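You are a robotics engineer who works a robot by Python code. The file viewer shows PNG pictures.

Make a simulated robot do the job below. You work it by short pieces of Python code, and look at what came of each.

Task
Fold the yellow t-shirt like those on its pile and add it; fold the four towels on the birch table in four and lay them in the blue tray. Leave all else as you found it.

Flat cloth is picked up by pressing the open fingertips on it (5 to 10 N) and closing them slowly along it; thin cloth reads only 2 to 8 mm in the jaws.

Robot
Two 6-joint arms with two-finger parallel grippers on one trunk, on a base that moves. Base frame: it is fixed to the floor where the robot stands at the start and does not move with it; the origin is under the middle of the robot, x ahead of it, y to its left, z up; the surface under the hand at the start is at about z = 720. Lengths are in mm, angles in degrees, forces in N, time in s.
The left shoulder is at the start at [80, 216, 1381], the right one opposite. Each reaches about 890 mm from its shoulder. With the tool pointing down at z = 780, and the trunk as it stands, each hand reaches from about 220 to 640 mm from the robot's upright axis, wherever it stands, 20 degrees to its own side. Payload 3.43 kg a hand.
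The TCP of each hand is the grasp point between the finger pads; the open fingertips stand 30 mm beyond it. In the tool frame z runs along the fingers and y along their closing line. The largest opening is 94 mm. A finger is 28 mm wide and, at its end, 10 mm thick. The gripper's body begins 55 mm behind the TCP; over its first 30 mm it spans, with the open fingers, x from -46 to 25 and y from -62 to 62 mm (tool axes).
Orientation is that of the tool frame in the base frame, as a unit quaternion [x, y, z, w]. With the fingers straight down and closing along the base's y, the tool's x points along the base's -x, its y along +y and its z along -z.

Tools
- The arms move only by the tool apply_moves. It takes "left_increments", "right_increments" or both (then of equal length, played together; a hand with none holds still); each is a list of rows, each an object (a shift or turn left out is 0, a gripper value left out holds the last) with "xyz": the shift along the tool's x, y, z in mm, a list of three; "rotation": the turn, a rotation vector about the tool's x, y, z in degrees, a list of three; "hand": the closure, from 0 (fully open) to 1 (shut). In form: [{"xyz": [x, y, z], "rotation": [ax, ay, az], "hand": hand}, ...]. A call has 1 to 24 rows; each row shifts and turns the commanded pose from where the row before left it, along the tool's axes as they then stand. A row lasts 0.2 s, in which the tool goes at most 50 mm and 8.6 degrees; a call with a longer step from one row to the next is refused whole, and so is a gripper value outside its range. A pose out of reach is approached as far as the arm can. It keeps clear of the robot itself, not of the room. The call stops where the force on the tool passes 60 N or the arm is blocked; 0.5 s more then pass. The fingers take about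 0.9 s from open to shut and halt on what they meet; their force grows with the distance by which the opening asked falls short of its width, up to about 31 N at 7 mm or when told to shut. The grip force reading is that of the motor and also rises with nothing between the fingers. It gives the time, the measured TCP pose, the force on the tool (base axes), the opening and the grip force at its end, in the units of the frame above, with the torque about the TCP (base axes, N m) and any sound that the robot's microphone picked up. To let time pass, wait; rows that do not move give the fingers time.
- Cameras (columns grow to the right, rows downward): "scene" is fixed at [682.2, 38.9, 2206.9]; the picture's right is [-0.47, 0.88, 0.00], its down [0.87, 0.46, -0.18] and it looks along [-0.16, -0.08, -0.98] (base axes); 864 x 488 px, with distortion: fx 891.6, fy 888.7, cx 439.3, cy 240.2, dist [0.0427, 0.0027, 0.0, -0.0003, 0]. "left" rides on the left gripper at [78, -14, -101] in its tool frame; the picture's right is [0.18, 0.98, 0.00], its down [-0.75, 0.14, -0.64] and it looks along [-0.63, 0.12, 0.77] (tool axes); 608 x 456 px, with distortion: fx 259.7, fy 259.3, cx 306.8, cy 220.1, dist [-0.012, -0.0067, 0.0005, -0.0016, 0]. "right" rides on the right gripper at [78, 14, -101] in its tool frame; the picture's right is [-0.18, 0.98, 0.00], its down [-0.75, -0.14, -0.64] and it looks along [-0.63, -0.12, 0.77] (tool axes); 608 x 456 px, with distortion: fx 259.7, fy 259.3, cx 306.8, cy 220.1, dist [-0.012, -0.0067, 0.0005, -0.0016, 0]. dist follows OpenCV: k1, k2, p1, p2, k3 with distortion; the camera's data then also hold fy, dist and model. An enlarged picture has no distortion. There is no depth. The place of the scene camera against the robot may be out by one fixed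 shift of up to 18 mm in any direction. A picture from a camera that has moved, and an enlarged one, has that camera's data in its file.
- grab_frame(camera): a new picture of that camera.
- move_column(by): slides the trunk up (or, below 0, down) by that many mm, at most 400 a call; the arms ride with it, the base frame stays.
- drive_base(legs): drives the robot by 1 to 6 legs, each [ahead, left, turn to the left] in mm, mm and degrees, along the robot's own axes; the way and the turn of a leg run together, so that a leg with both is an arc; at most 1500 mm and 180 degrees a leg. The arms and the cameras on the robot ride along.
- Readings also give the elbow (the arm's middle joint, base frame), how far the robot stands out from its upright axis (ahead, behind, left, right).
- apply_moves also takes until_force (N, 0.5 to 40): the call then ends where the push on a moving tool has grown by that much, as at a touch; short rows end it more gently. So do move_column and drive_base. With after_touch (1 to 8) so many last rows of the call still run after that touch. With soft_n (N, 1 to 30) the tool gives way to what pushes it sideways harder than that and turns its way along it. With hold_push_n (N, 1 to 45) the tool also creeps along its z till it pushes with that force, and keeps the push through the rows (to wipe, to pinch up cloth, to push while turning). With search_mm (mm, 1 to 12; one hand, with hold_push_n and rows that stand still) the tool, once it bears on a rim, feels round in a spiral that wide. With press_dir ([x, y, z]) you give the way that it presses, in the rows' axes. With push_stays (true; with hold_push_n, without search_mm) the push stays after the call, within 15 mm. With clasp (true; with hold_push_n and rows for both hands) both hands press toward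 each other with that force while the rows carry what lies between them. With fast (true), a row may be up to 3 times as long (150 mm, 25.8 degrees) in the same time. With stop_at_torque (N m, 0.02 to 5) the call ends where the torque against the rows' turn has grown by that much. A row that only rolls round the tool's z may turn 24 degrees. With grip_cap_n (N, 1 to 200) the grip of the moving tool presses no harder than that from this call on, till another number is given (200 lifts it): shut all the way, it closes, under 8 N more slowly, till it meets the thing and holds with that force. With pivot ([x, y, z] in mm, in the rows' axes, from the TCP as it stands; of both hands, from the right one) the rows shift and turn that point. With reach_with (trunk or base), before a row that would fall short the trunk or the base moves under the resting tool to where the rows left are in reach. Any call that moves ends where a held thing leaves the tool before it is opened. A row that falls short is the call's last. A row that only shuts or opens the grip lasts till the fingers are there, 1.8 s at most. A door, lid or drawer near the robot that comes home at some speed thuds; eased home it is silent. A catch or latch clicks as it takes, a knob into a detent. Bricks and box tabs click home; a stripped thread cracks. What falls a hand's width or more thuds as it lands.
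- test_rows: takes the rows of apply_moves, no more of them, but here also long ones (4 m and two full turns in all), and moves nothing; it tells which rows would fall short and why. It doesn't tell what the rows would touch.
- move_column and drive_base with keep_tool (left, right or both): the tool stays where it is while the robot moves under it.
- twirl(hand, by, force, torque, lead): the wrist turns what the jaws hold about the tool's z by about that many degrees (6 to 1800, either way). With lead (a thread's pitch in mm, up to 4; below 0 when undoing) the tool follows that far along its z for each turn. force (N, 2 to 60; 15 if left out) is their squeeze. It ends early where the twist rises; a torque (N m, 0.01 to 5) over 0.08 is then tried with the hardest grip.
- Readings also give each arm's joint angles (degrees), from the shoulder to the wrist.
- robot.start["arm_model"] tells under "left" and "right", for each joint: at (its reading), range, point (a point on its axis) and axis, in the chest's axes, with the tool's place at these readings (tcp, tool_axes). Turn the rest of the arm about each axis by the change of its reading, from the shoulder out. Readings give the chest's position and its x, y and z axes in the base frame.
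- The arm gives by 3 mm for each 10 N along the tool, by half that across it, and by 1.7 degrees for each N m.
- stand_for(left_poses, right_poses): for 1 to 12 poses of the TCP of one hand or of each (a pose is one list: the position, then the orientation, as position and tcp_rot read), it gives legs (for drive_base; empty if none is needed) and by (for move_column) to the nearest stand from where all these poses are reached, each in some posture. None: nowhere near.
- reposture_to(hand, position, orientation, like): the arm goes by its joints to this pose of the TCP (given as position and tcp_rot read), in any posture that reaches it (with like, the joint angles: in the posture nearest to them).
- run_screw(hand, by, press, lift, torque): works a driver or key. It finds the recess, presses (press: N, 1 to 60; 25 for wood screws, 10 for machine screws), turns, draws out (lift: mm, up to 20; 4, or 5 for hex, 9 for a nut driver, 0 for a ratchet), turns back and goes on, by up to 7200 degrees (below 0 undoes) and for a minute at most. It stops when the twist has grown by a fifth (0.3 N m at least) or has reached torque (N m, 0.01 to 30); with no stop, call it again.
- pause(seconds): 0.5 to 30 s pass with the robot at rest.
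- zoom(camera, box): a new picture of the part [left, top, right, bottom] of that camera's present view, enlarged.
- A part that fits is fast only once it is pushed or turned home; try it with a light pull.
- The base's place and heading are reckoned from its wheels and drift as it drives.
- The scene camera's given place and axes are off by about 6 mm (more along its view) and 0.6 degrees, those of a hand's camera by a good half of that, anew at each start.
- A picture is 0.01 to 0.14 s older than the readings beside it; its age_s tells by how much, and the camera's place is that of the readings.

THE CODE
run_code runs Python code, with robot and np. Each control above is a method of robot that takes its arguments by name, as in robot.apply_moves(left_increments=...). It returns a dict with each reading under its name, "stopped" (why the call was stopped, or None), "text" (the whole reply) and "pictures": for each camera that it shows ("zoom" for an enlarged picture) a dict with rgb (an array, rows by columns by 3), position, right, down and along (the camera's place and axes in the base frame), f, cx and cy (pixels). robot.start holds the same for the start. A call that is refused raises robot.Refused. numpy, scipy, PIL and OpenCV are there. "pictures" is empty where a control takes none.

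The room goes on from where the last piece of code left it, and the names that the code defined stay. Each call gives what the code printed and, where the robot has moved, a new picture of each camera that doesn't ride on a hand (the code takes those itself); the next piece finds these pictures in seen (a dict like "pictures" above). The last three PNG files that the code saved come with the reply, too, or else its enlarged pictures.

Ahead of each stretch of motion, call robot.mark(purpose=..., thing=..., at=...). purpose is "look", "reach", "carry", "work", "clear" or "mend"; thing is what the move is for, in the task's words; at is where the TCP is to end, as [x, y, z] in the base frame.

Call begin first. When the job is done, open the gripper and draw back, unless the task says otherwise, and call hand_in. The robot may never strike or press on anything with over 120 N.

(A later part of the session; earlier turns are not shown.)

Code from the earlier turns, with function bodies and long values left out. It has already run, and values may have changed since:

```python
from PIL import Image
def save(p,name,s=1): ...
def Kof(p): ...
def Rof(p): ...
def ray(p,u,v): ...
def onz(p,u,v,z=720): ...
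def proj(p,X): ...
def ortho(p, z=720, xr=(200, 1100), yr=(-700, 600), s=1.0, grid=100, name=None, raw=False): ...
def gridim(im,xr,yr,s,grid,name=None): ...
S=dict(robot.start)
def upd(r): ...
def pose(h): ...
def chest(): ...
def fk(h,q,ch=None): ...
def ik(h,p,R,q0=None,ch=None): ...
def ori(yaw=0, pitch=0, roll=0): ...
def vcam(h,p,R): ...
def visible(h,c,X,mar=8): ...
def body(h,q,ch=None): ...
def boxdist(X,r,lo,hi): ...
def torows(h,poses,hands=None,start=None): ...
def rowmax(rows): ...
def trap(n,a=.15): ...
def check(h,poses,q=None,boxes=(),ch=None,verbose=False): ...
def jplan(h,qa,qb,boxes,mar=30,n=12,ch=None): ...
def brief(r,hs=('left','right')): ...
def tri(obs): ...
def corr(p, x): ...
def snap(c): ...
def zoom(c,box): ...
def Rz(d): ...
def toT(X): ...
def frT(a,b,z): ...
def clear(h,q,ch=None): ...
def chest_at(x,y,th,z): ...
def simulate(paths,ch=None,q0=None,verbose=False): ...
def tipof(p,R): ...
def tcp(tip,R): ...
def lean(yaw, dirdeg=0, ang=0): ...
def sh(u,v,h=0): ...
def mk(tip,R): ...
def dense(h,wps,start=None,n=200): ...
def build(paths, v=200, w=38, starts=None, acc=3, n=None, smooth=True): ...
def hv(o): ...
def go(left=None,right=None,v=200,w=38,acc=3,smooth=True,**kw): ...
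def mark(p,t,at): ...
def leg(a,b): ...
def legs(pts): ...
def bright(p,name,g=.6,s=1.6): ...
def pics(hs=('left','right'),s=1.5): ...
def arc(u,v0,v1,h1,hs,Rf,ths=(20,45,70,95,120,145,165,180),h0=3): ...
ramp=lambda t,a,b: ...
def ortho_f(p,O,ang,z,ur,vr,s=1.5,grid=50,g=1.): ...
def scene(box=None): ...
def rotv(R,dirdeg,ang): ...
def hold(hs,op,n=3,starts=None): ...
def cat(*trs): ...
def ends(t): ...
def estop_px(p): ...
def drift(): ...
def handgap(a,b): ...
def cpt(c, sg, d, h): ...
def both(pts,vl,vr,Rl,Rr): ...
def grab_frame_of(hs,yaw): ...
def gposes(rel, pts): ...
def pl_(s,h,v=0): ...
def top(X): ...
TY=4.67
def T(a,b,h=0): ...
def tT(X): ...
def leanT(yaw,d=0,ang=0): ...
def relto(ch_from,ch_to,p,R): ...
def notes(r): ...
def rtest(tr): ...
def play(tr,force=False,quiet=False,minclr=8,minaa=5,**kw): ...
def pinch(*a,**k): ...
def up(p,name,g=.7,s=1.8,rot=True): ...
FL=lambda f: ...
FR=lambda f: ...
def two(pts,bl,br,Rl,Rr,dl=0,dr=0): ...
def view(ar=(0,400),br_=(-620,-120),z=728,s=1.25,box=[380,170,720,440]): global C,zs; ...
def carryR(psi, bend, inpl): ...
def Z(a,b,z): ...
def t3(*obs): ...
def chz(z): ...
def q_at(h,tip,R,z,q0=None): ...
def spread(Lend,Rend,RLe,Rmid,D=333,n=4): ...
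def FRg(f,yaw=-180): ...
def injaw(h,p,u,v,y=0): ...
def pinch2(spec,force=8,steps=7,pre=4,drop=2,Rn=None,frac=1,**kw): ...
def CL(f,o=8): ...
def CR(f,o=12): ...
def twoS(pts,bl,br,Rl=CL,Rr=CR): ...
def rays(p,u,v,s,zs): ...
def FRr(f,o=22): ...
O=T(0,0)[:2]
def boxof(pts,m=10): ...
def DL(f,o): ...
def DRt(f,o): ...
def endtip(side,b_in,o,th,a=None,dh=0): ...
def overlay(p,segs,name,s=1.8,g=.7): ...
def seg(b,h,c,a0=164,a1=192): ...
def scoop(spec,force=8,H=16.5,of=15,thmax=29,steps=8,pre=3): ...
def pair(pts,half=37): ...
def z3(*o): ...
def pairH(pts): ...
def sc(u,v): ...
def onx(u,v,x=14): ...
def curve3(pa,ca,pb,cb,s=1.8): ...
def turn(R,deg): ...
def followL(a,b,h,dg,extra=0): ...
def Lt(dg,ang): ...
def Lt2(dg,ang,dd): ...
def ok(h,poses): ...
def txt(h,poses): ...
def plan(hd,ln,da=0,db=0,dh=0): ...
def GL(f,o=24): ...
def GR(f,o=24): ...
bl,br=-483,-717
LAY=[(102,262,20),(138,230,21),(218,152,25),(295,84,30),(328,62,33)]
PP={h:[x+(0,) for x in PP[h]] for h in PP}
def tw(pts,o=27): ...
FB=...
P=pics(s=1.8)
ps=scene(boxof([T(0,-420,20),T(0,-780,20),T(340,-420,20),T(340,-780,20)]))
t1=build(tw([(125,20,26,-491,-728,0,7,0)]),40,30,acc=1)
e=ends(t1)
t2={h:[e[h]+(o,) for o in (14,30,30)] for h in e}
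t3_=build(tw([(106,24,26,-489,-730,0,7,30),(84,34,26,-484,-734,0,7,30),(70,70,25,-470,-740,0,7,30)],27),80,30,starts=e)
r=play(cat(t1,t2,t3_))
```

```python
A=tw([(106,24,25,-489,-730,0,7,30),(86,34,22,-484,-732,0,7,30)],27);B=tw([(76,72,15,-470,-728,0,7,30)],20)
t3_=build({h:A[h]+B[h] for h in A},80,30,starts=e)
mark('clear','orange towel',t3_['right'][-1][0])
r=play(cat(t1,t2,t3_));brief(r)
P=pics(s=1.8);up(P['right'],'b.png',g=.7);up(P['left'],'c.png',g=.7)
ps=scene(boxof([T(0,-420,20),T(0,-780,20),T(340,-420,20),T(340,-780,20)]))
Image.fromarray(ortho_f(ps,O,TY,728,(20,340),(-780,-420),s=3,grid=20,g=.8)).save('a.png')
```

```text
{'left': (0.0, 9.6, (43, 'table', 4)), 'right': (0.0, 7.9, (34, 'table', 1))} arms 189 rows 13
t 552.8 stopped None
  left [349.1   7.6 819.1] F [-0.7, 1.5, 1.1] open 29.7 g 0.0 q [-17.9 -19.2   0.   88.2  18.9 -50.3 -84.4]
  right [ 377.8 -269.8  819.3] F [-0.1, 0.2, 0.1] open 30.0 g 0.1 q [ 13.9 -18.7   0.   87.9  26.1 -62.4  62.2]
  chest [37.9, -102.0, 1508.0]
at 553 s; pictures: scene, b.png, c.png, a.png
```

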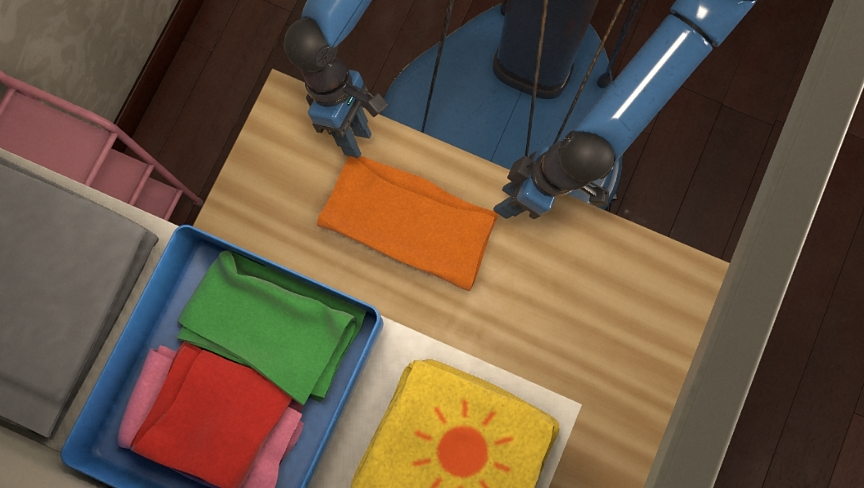

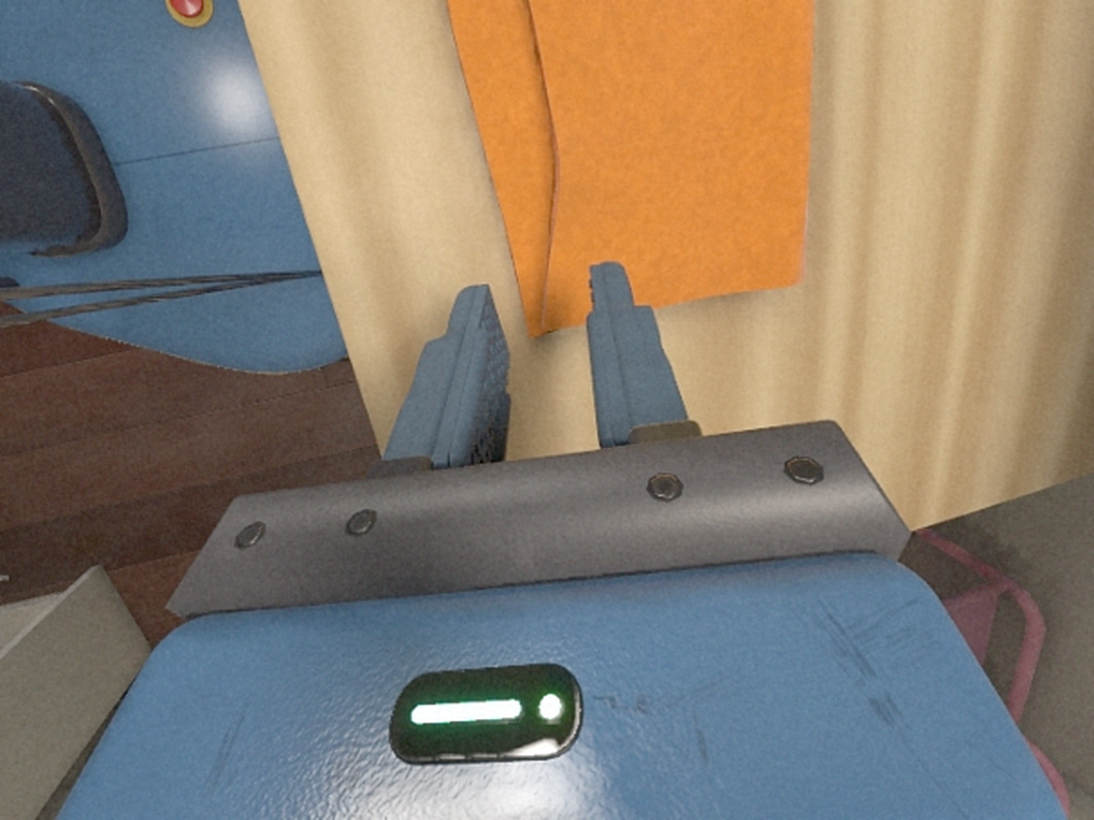

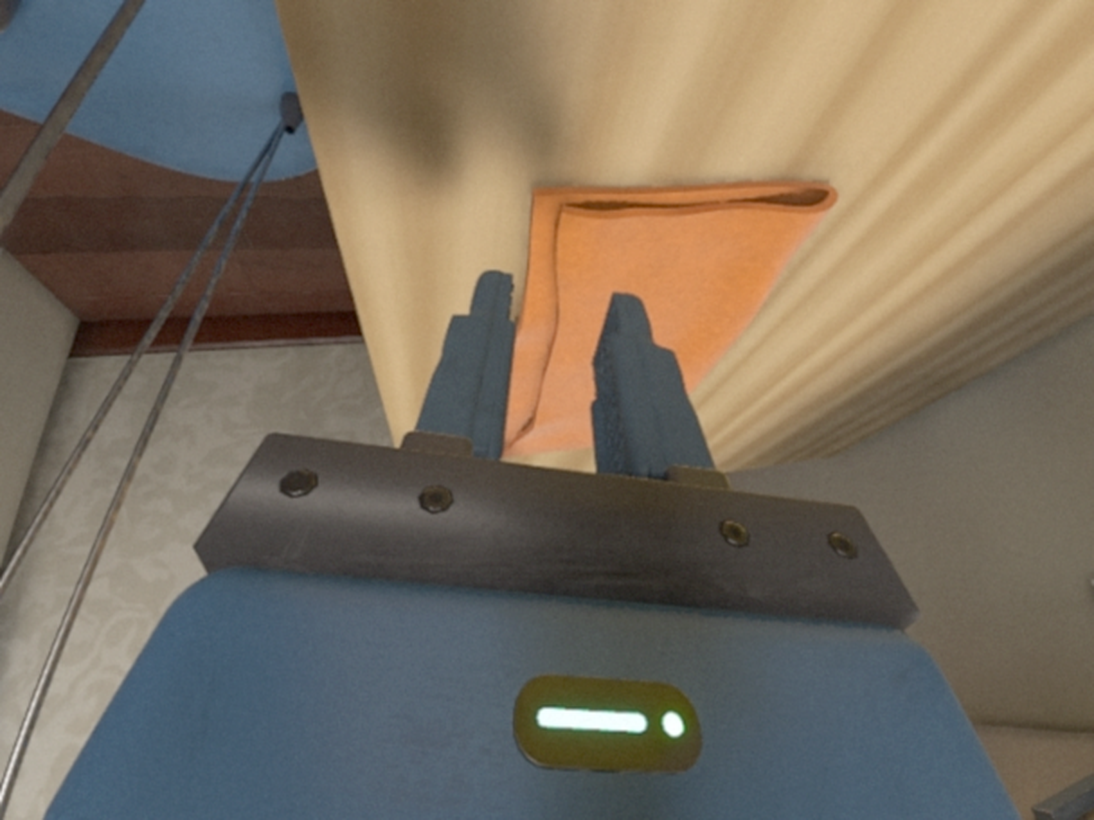

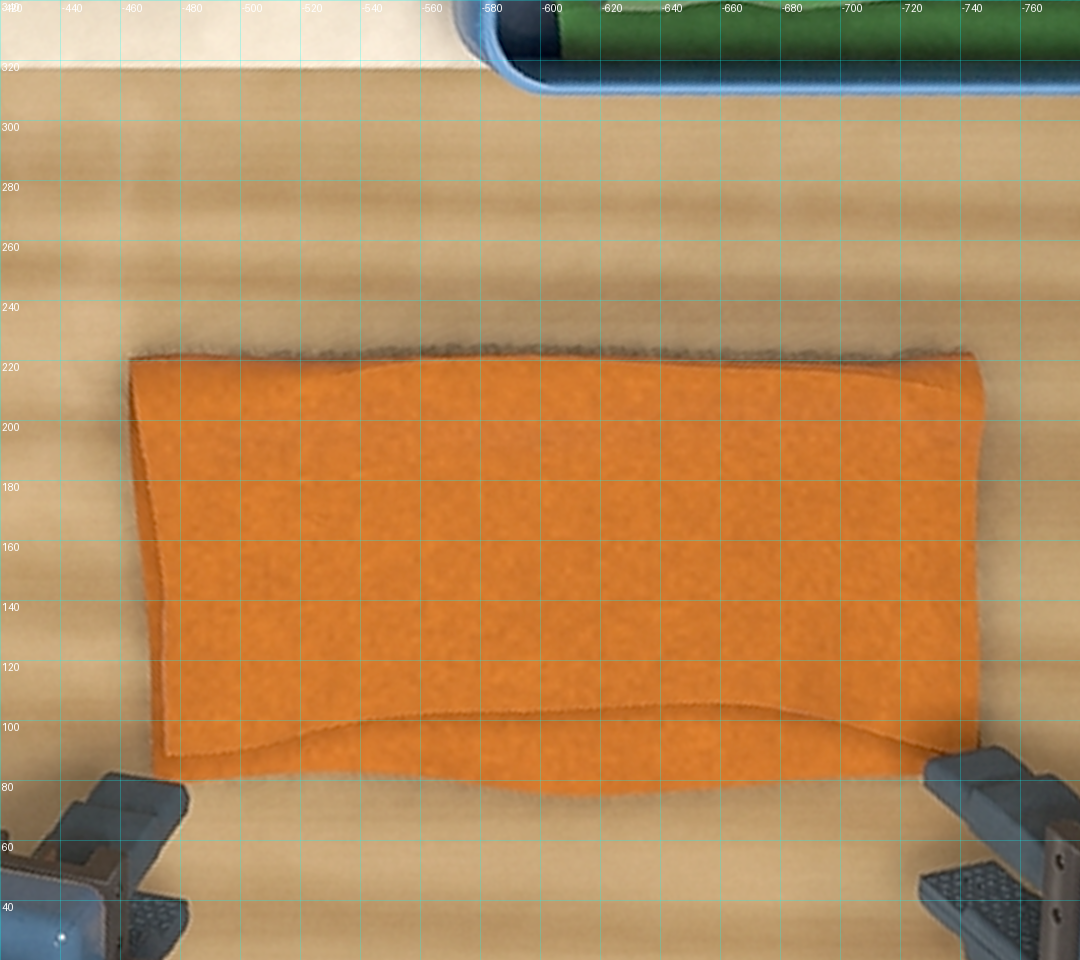

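```python
RS=leanT(0,-90,11.5)
PR=[mk(T(115,-650,125),rotv(leanT(-55,90,9),TY,9))+(38,),mk(T(148,-545,135),rotv(leanT(-22,-90,3),TY,3))+(38,),mk(T(158,-481,118),RS)+(38,)]
PL=[mk(T(100,-385,125),rotv(leanT(-60,-90,19),TY,10))+(46,),mk(T(130,-310,155),rotv(leanT(-30,-90,18),TY,5))+(46,),mk(T(148,-265,166),leanT(-10,-80,18))+(46,)]
mark('reach','orange towel',tcp(T(158,-481,8),RS))
r=go(left=PL,right=PR,v=200)
r=upd(robot.move_column(by=float(1420-S['chest position'][2])));notes(r);brief(r)
print(tT(tipof(*pose('right'))))
P=pics(s=1.8)
overlay(P['right'],[seg(-500,8,'cyan',144,172),seg(-462,1,'lime',144,172)],'b.png')
```

```text
{'left': (0.0, 5.0, (121, 'table', 0)), 'right': (0.0, 8.0, (115, 'table', 0))} arms 88 rows 15
t 557.9 stopped None
  left [408.4 217.5 825.6] F [-0.2, 1.3, -0.6] open 45.6 g 0.0 q [ 24.3  -3.5   0.   93.7  17.8 -94.4 -33.5]
  right [440.3  -1.  780.7] F [-1.1, -0.4, 1.2] open 38.1 g 0.0 q [-44.5  20.9   0.   55.   -7.9 -84.1  46.1]
  chest [37.7, -102.0, 1420.3]
[ 159.5 -481.4   31.3]
at 558 s; pictures: scene, a.png, b.png
```

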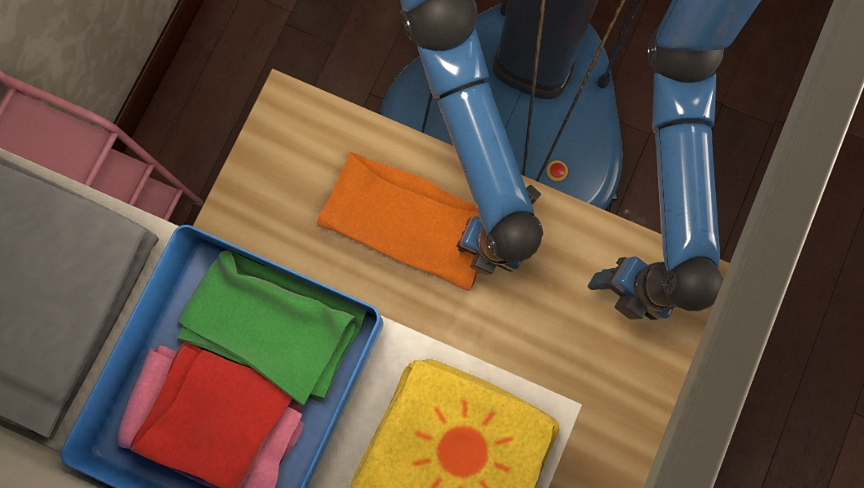

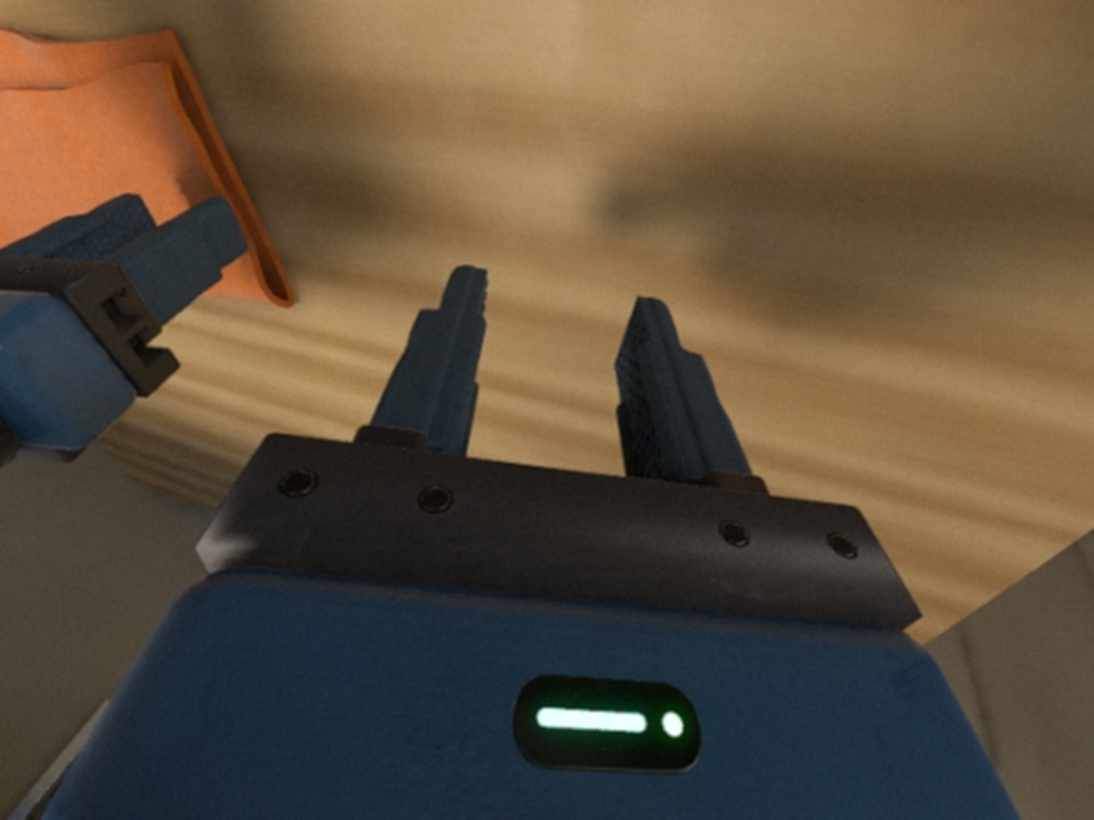

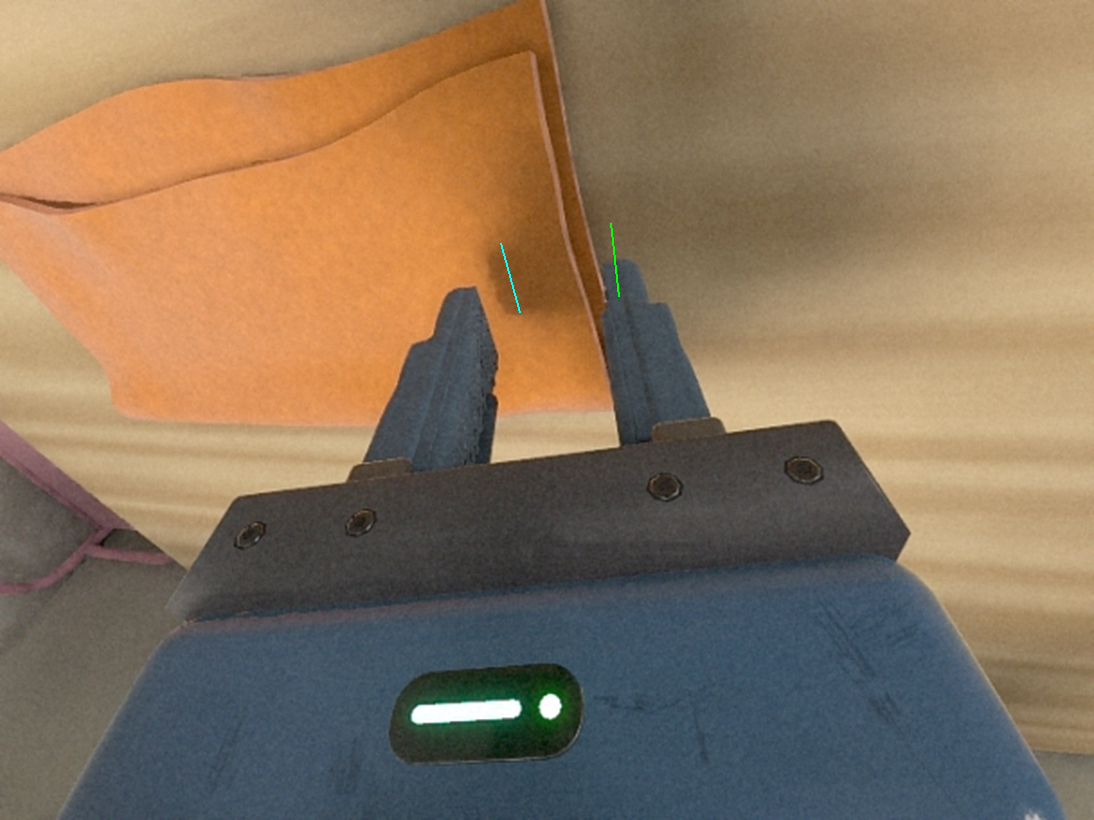

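```python
r=go(right=[mk(T(158,-481,8),RS)+(38,)],v=60)
d=T(0,-1)-T(0,0)
r=pinch2({'right':d},force=9,drop=2.5,pre=3);brief(r,('right',));print(tT(tipof(*pose('right'))))
P=pics(s=1.8)
```

```text
{'right': (0.0, 2.9, (71, 'table', 4))} arms 84 rows 5
t 561.8 stopped None
  right [440.5 -12.8 757. ] F [-2.1, 3.8, 11.1] open 7.0 g 25.8 q [-43.6  21.2   0.   49.9  -8.4 -79.   45.5]
  chest [36.6, -101.7, 1420.3]
[ 158.9 -493.2    7.6]
at 562 s; pictures: scene, a.png, b.png
```

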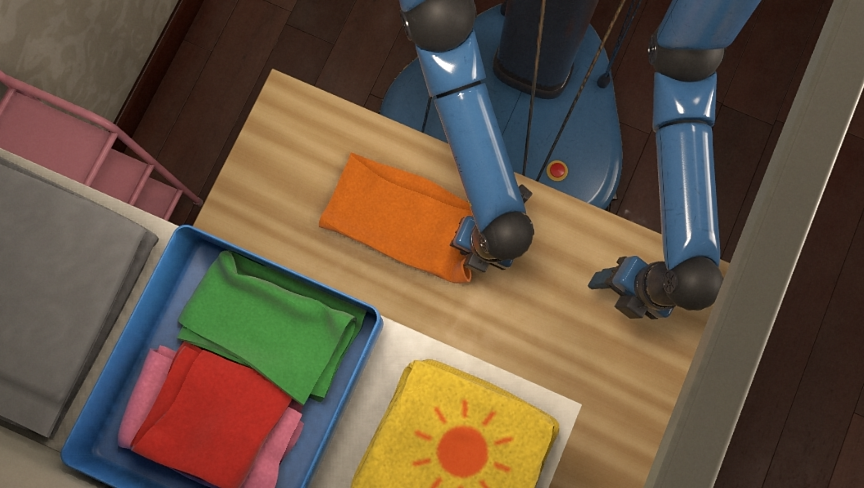

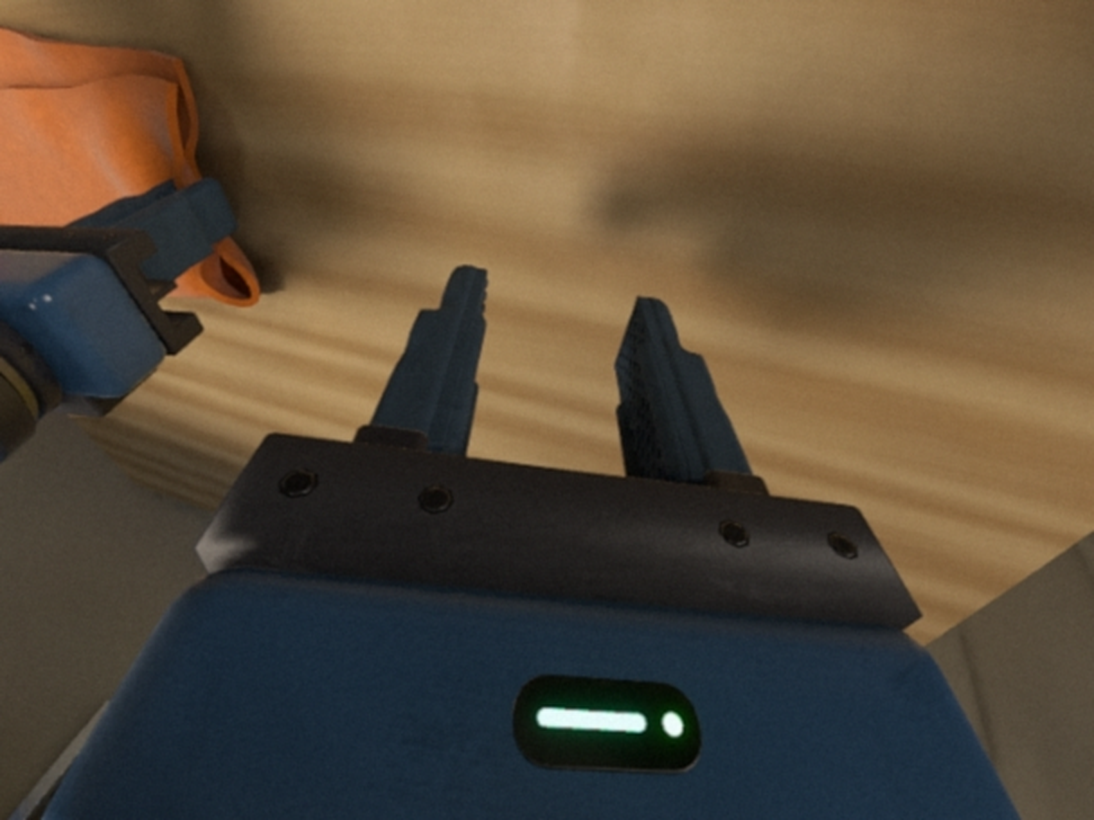

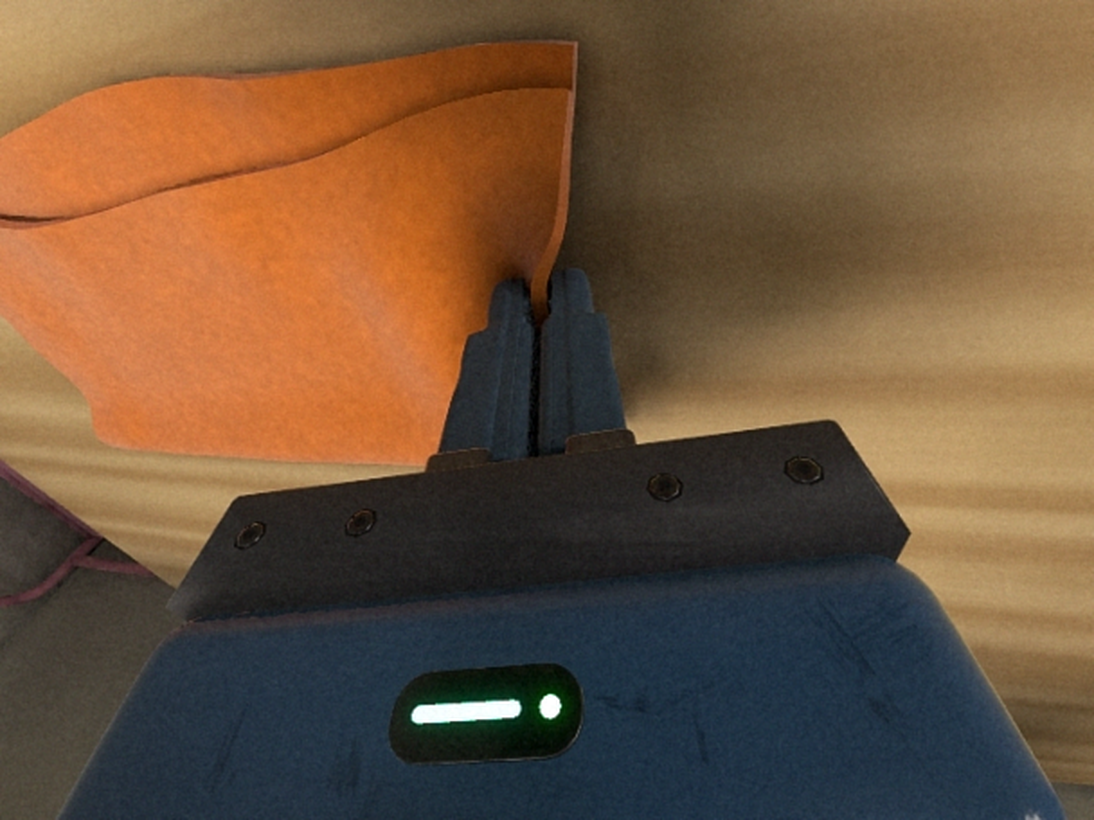

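```python
ARC=[(-510,44,-8),(-552,87,2),(-608,100,14),(-665,77,25),(-704,33,34)]
PR=[mk(T(158,b,h),leanT(0,90,l))+(0,) for b,h,l in ARC]
mark('work','orange towel',PR[-1][0])
r=go(right=PR,v=120);brief(r,('right',))
P=pics(s=1.8)
ps=scene(boxof([T(40,-540,20),T(40,-790,20),T(270,-540,20),T(270,-790,20)]))
Image.fromarray(ortho_f(ps,O,TY,732,(40,270),(-790,-550),s=4,grid=20,g=.8)).save('a.png')
```

```text
{'right': (0.0, 9.1, (61, 'table', 14))} arms 102 rows 15
t 565.4 stopped None
  right [ 457.7 -248.7  775.1] F [0.8, -0.5, -0.5] open 3.6 g 31.1 q [ 13.3   0.1   0.   76.1  32.7 -85.8 -18.8]
  chest [37.8, -101.9, 1420.3]
at 565 s; pictures: scene, b.png, a.png
```

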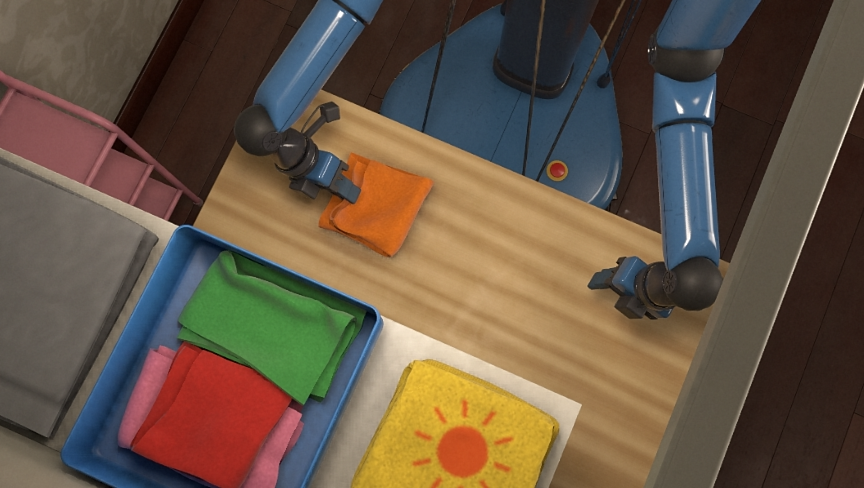

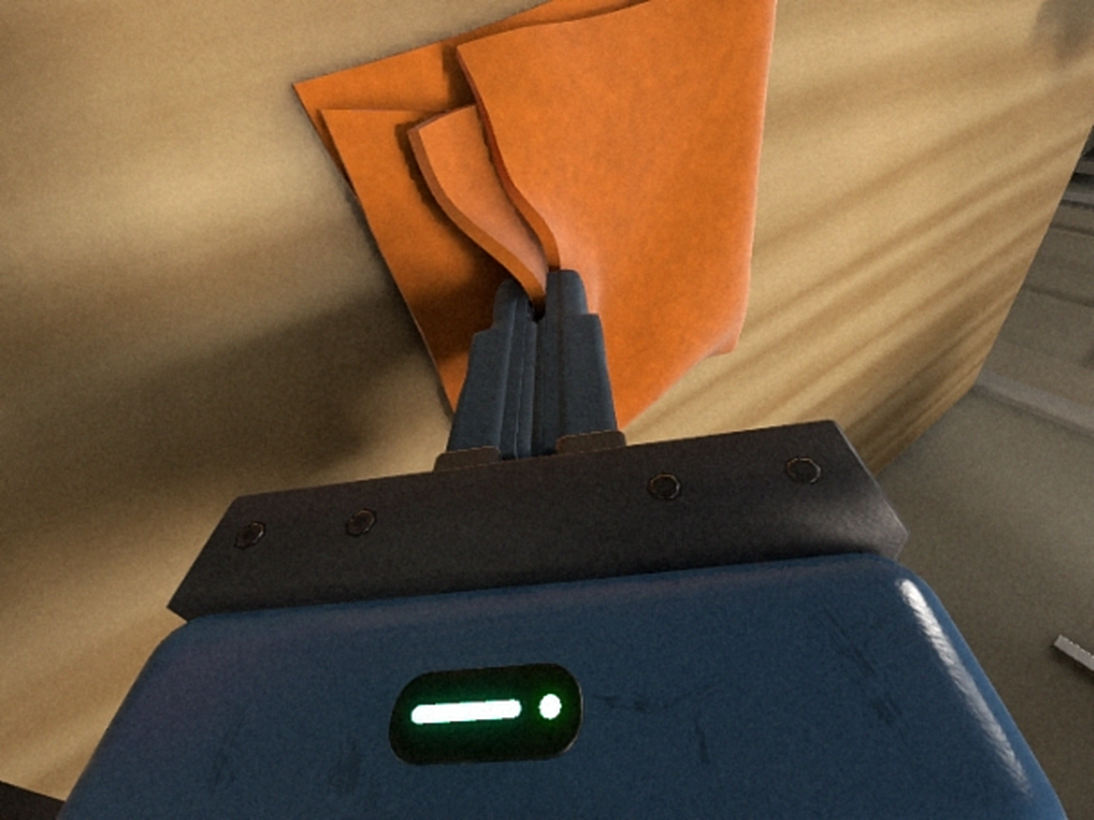

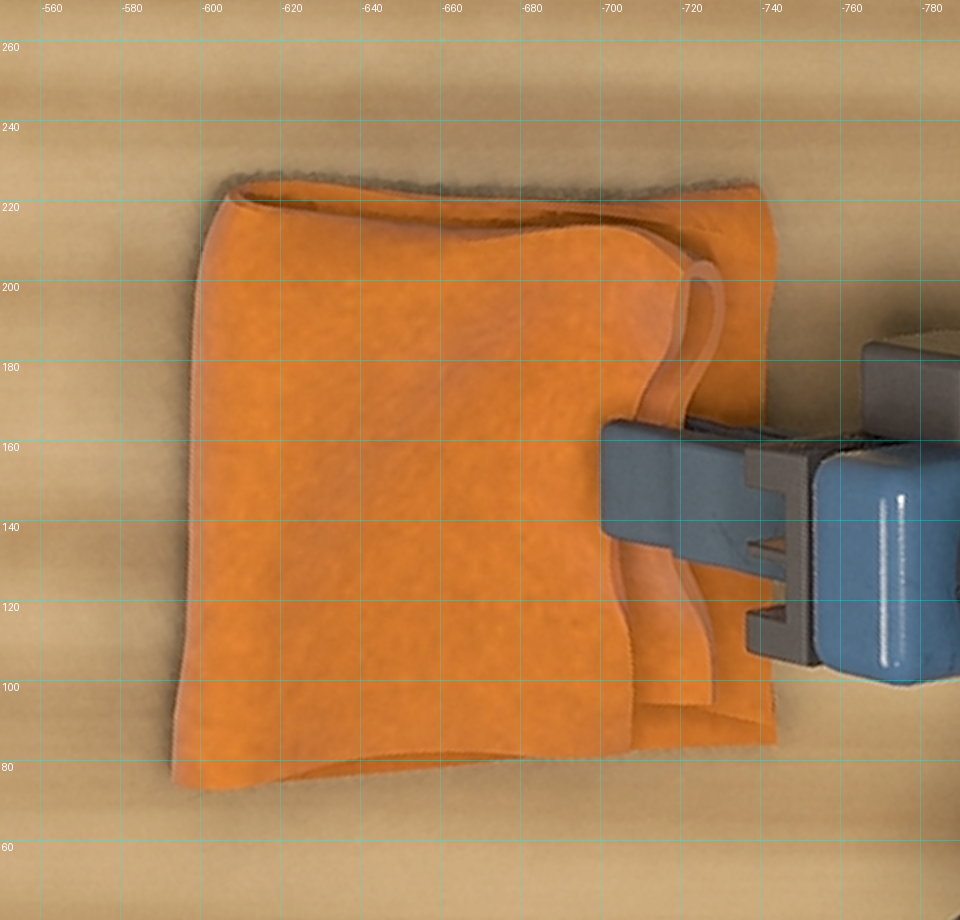

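```python
PR=[mk(T(159,-720,31),leanT(0,90,36))+(0,)]
mark('work','orange towel',PR[-1][0])
r=go(right=PR,v=35,acc=1);brief(r,('right',))
P=pics(s=1.8)
ps=scene(boxof([T(40,-540,20),T(40,-790,20),T(270,-540,20),T(270,-790,20)]))
Image.fromarray(ortho_f(ps,O,TY,732,(40,270),(-790,-550),s=4,grid=20,g=.8)).save('a.png')
```

```text
{'right': (0.0, 1.3, (55, 'table', 2))} arms 321 rows 3
t 566.5 stopped None
  right [ 462.3 -262.3  775.8] F [0.2, 0.4, -1.6] open 3.6 g 31.3 q [ 16.4   1.7   0.   73.4  34.1 -87.5 -21.6]
  chest [37.9, -102.0, 1420.3]
at 566 s; pictures: scene, b.png, a.png
```

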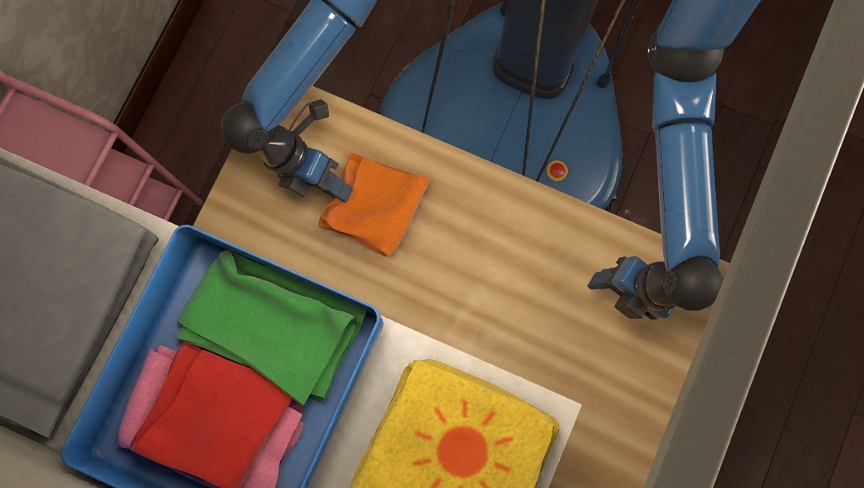

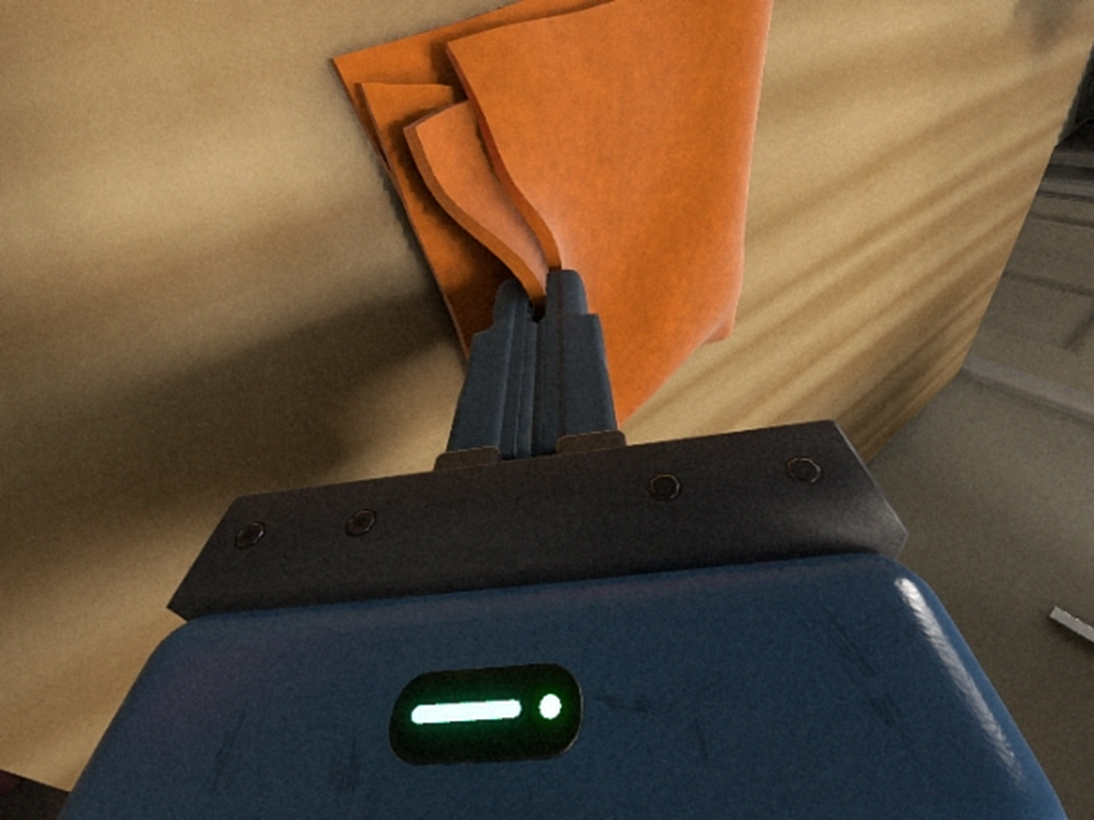

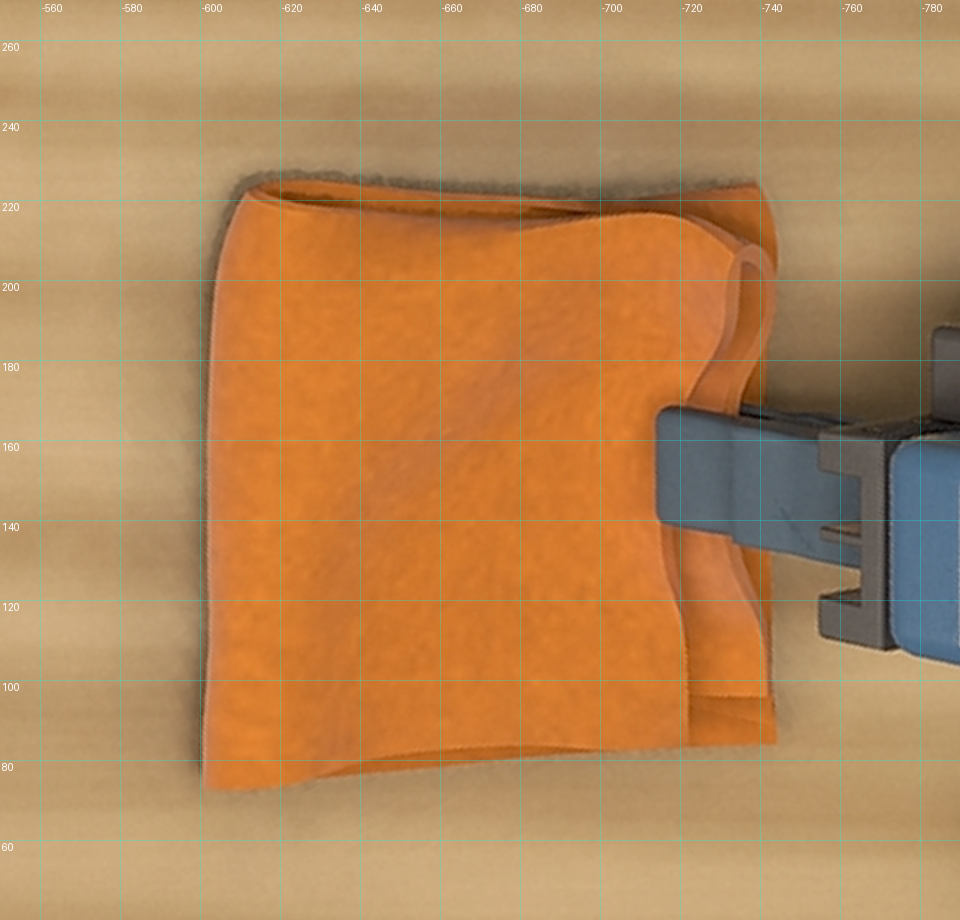

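```python
aG=153;binL=-637;binR=-700;oL=46;oR=52.5;thL=17.5;thR=16
r0=pose('right');l0=pose('left')
t0={'right':[mk(T(159,-721,33),leanT(0,90,36))+(16,),mk(T(159,-725,36),leanT(0,90,35))+(30,),mk(T(159,-732,40),leanT(0,90,33))+(40,)],'left':[l0+(46,)]*3}
PR=[mk(T(158,-745,54),leanT(0,90,28))+(oR,),mk(T(155,-738,62),leanT(0,90,20))+(oR,),mk(endtip('right',binR,oR,thR,dh=36),DRt(0,thR))+(oR,)]
PL=[mk(T(150,-420,92),DL(0,18))+(oL,),mk(endtip('left',binL,oL,thL,dh=66)+T(0,45)-T(0,0),DL(0,thL))+(oL,),mk(endtip('left',binL,oL,thL,dh=32),DL(0,thL))+(oL,)]
t1=build({'left':PL,'right':PR},200,34,starts=ends(t0))
mark('reach','orange towel',PR[-1][0])
r=play(cat(t0,t1));brief(r)
P=pics(s=1.8)
overlay(P['left'],[seg(binL,16,'cyan',139,167),seg(-593,2,'lime',139,167)],'a.png')
overlay(P['right'],[seg(binR,16,'cyan',139,167),seg(-750.5,2,'lime',139,167)],'b.png')
ps=scene(boxof([T(40,-540,20),T(40,-790,20),T(270,-540,20),T(270,-790,20)]))
Image.fromarray(ortho_f(ps,O,TY,732,(40,270),(-790,-550),s=4,grid=20,g=.8)).save('c.png')
```

```text
{'right': (0.0, 2.3, (57, 'table', 0)), 'left': (0.0, 9.3, (96, 'table', 14))} arms 25 rows 15
t 569.9 stopped None
  left [ 445.9 -132.5  790.7] F [-0.7, 1.3, 0.4] open 45.6 g 0.0 q [-33.6   7.    0.   75.4  15.3 -73.3  30.4]
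  right [ 453.4 -258.2  794.5] F [0.5, -0.7, 0.1] open 52.6 g 0.0 q [  5.3  -4.3   0.   89.3  16.1 -86.6  -6.5]
  chest [38.0, -102.1, 1420.3]
at 570 s; pictures: scene, a.png, b.png, c.png
```

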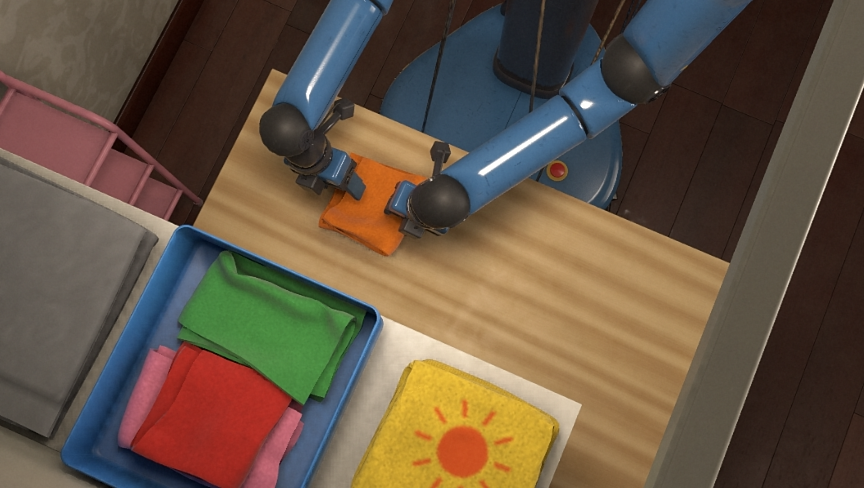

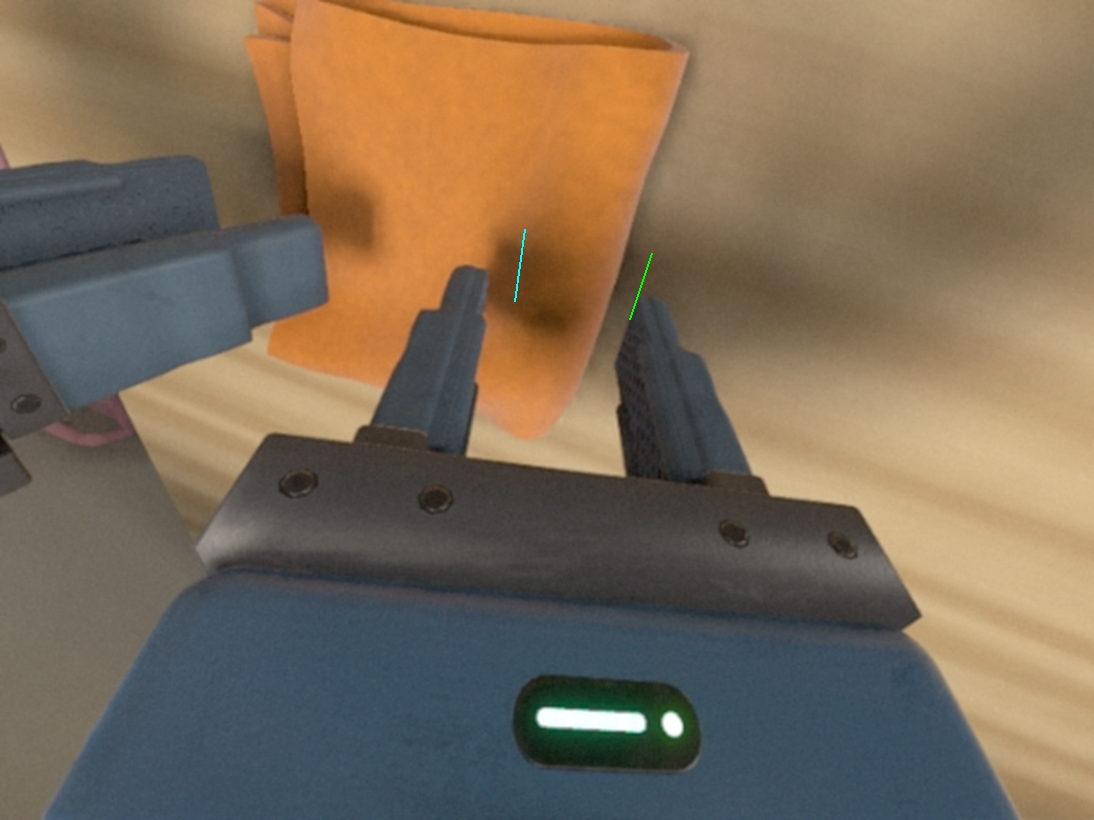

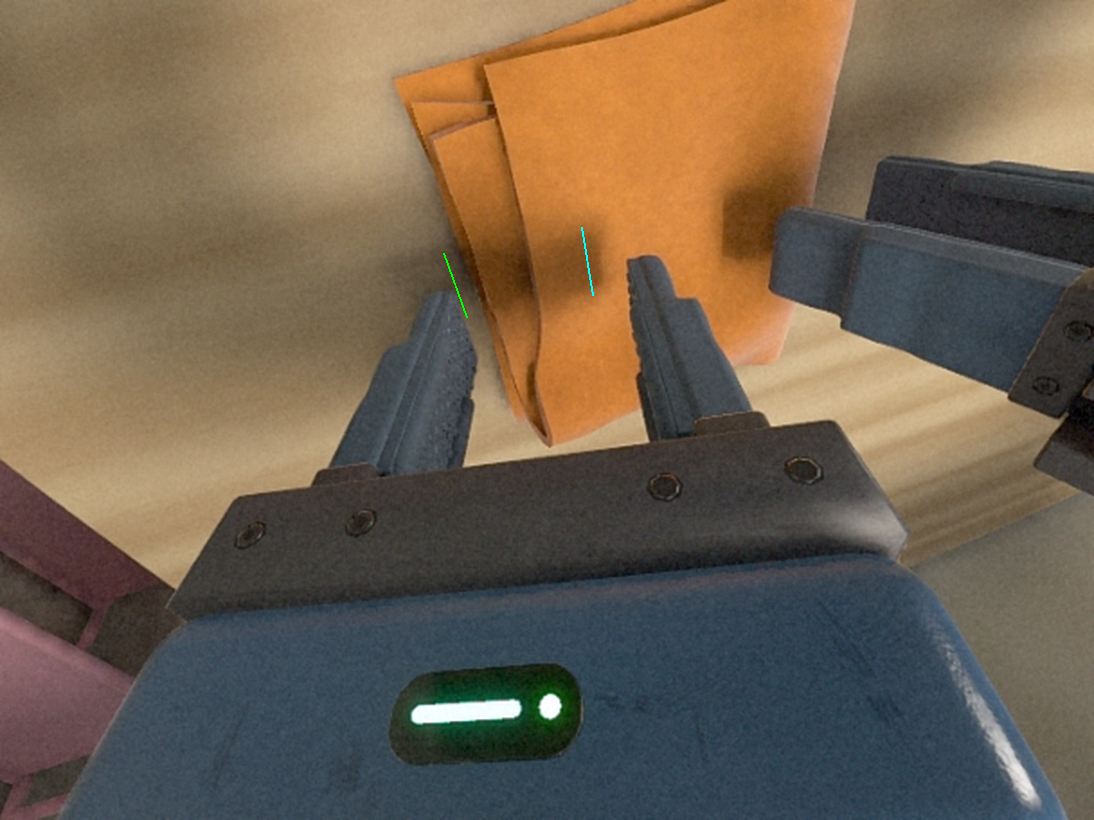

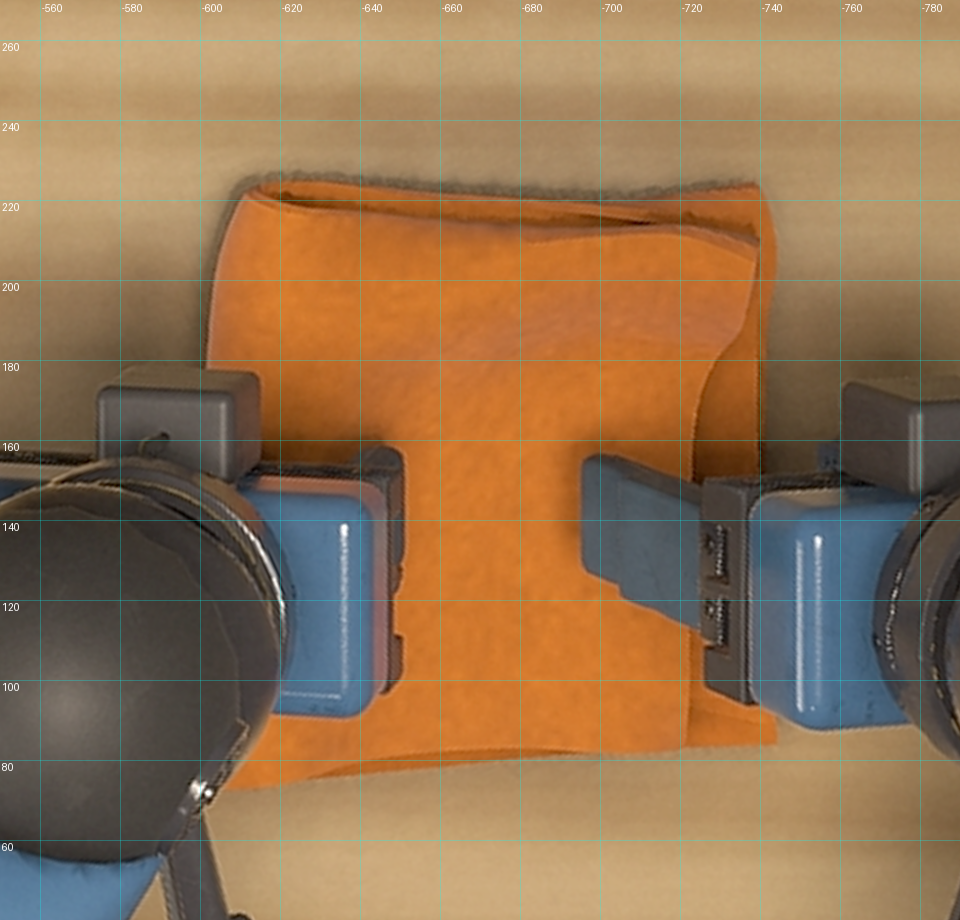

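```python
binR=-698;oL=45.6
mark('reach','orange towel',tcp(endtip('right',binR,oR,thR),DRt(0,thR)))
r=go(left=[mk(endtip('left',binL,oL,thL,dh=1.5),DL(0,thL))+(oL,)],right=[mk(endtip('right',binR,oR,thR,dh=1.5),DRt(0,thR))+(oR,)],v=70);brief(r)
if max(np.linalg.norm(S[h+'_contact_force']) for h in('left','right'))<14:
    r=scoop({'left':(binL,aG),'right':(binR,aG)});brief(r)
    for h in('left','right'): print(h,tT(tipof(*pose(h))).round(1))
    P=pics(s=1.8)
```

```text
{'left': (0.0, 2.5, (66, 'table', 4)), 'right': (0.0, 2.8, (68, 'table', 4))} arms 22 rows 5
t 571.4 stopped None
  left [ 443.2 -131.5  760.6] F [-1.7, 1.6, 0.8] open 45.9 g 0.3 q [-33.9   7.9   0.   68.5  15.4 -67.2  29.5]
  right [ 454.5 -256.8  760.7] F [1.0, 1.5, 1.6] open 52.9 g 0.1 q [  5.1  -2.7   0.   81.3  16.5 -80.4  -8.2]
  chest [37.7, -102.0, 1420.3]
t 574.4 stopped None
  left [ 445.9 -141.1  758.7] F [0.8, 3.5, 7.6] open 10.1 g 27.9 q [-29.8   6.8   0.   66.1  29.5 -60.3  17.5]
  right [ 453.7 -243.2  755.7] F [0.5, -2.6, 8.1] open 11.8 g 27.4 q [  9.9  -0.4   0.   74.4  28.8 -80.8 -17. ]
  chest [36.1, -102.1, 1420.3]
left [ 153.9 -630.5   12.6]
right [ 153.2 -703.6    9.4]
at 574 s; pictures: scene, a.png, b.png
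```

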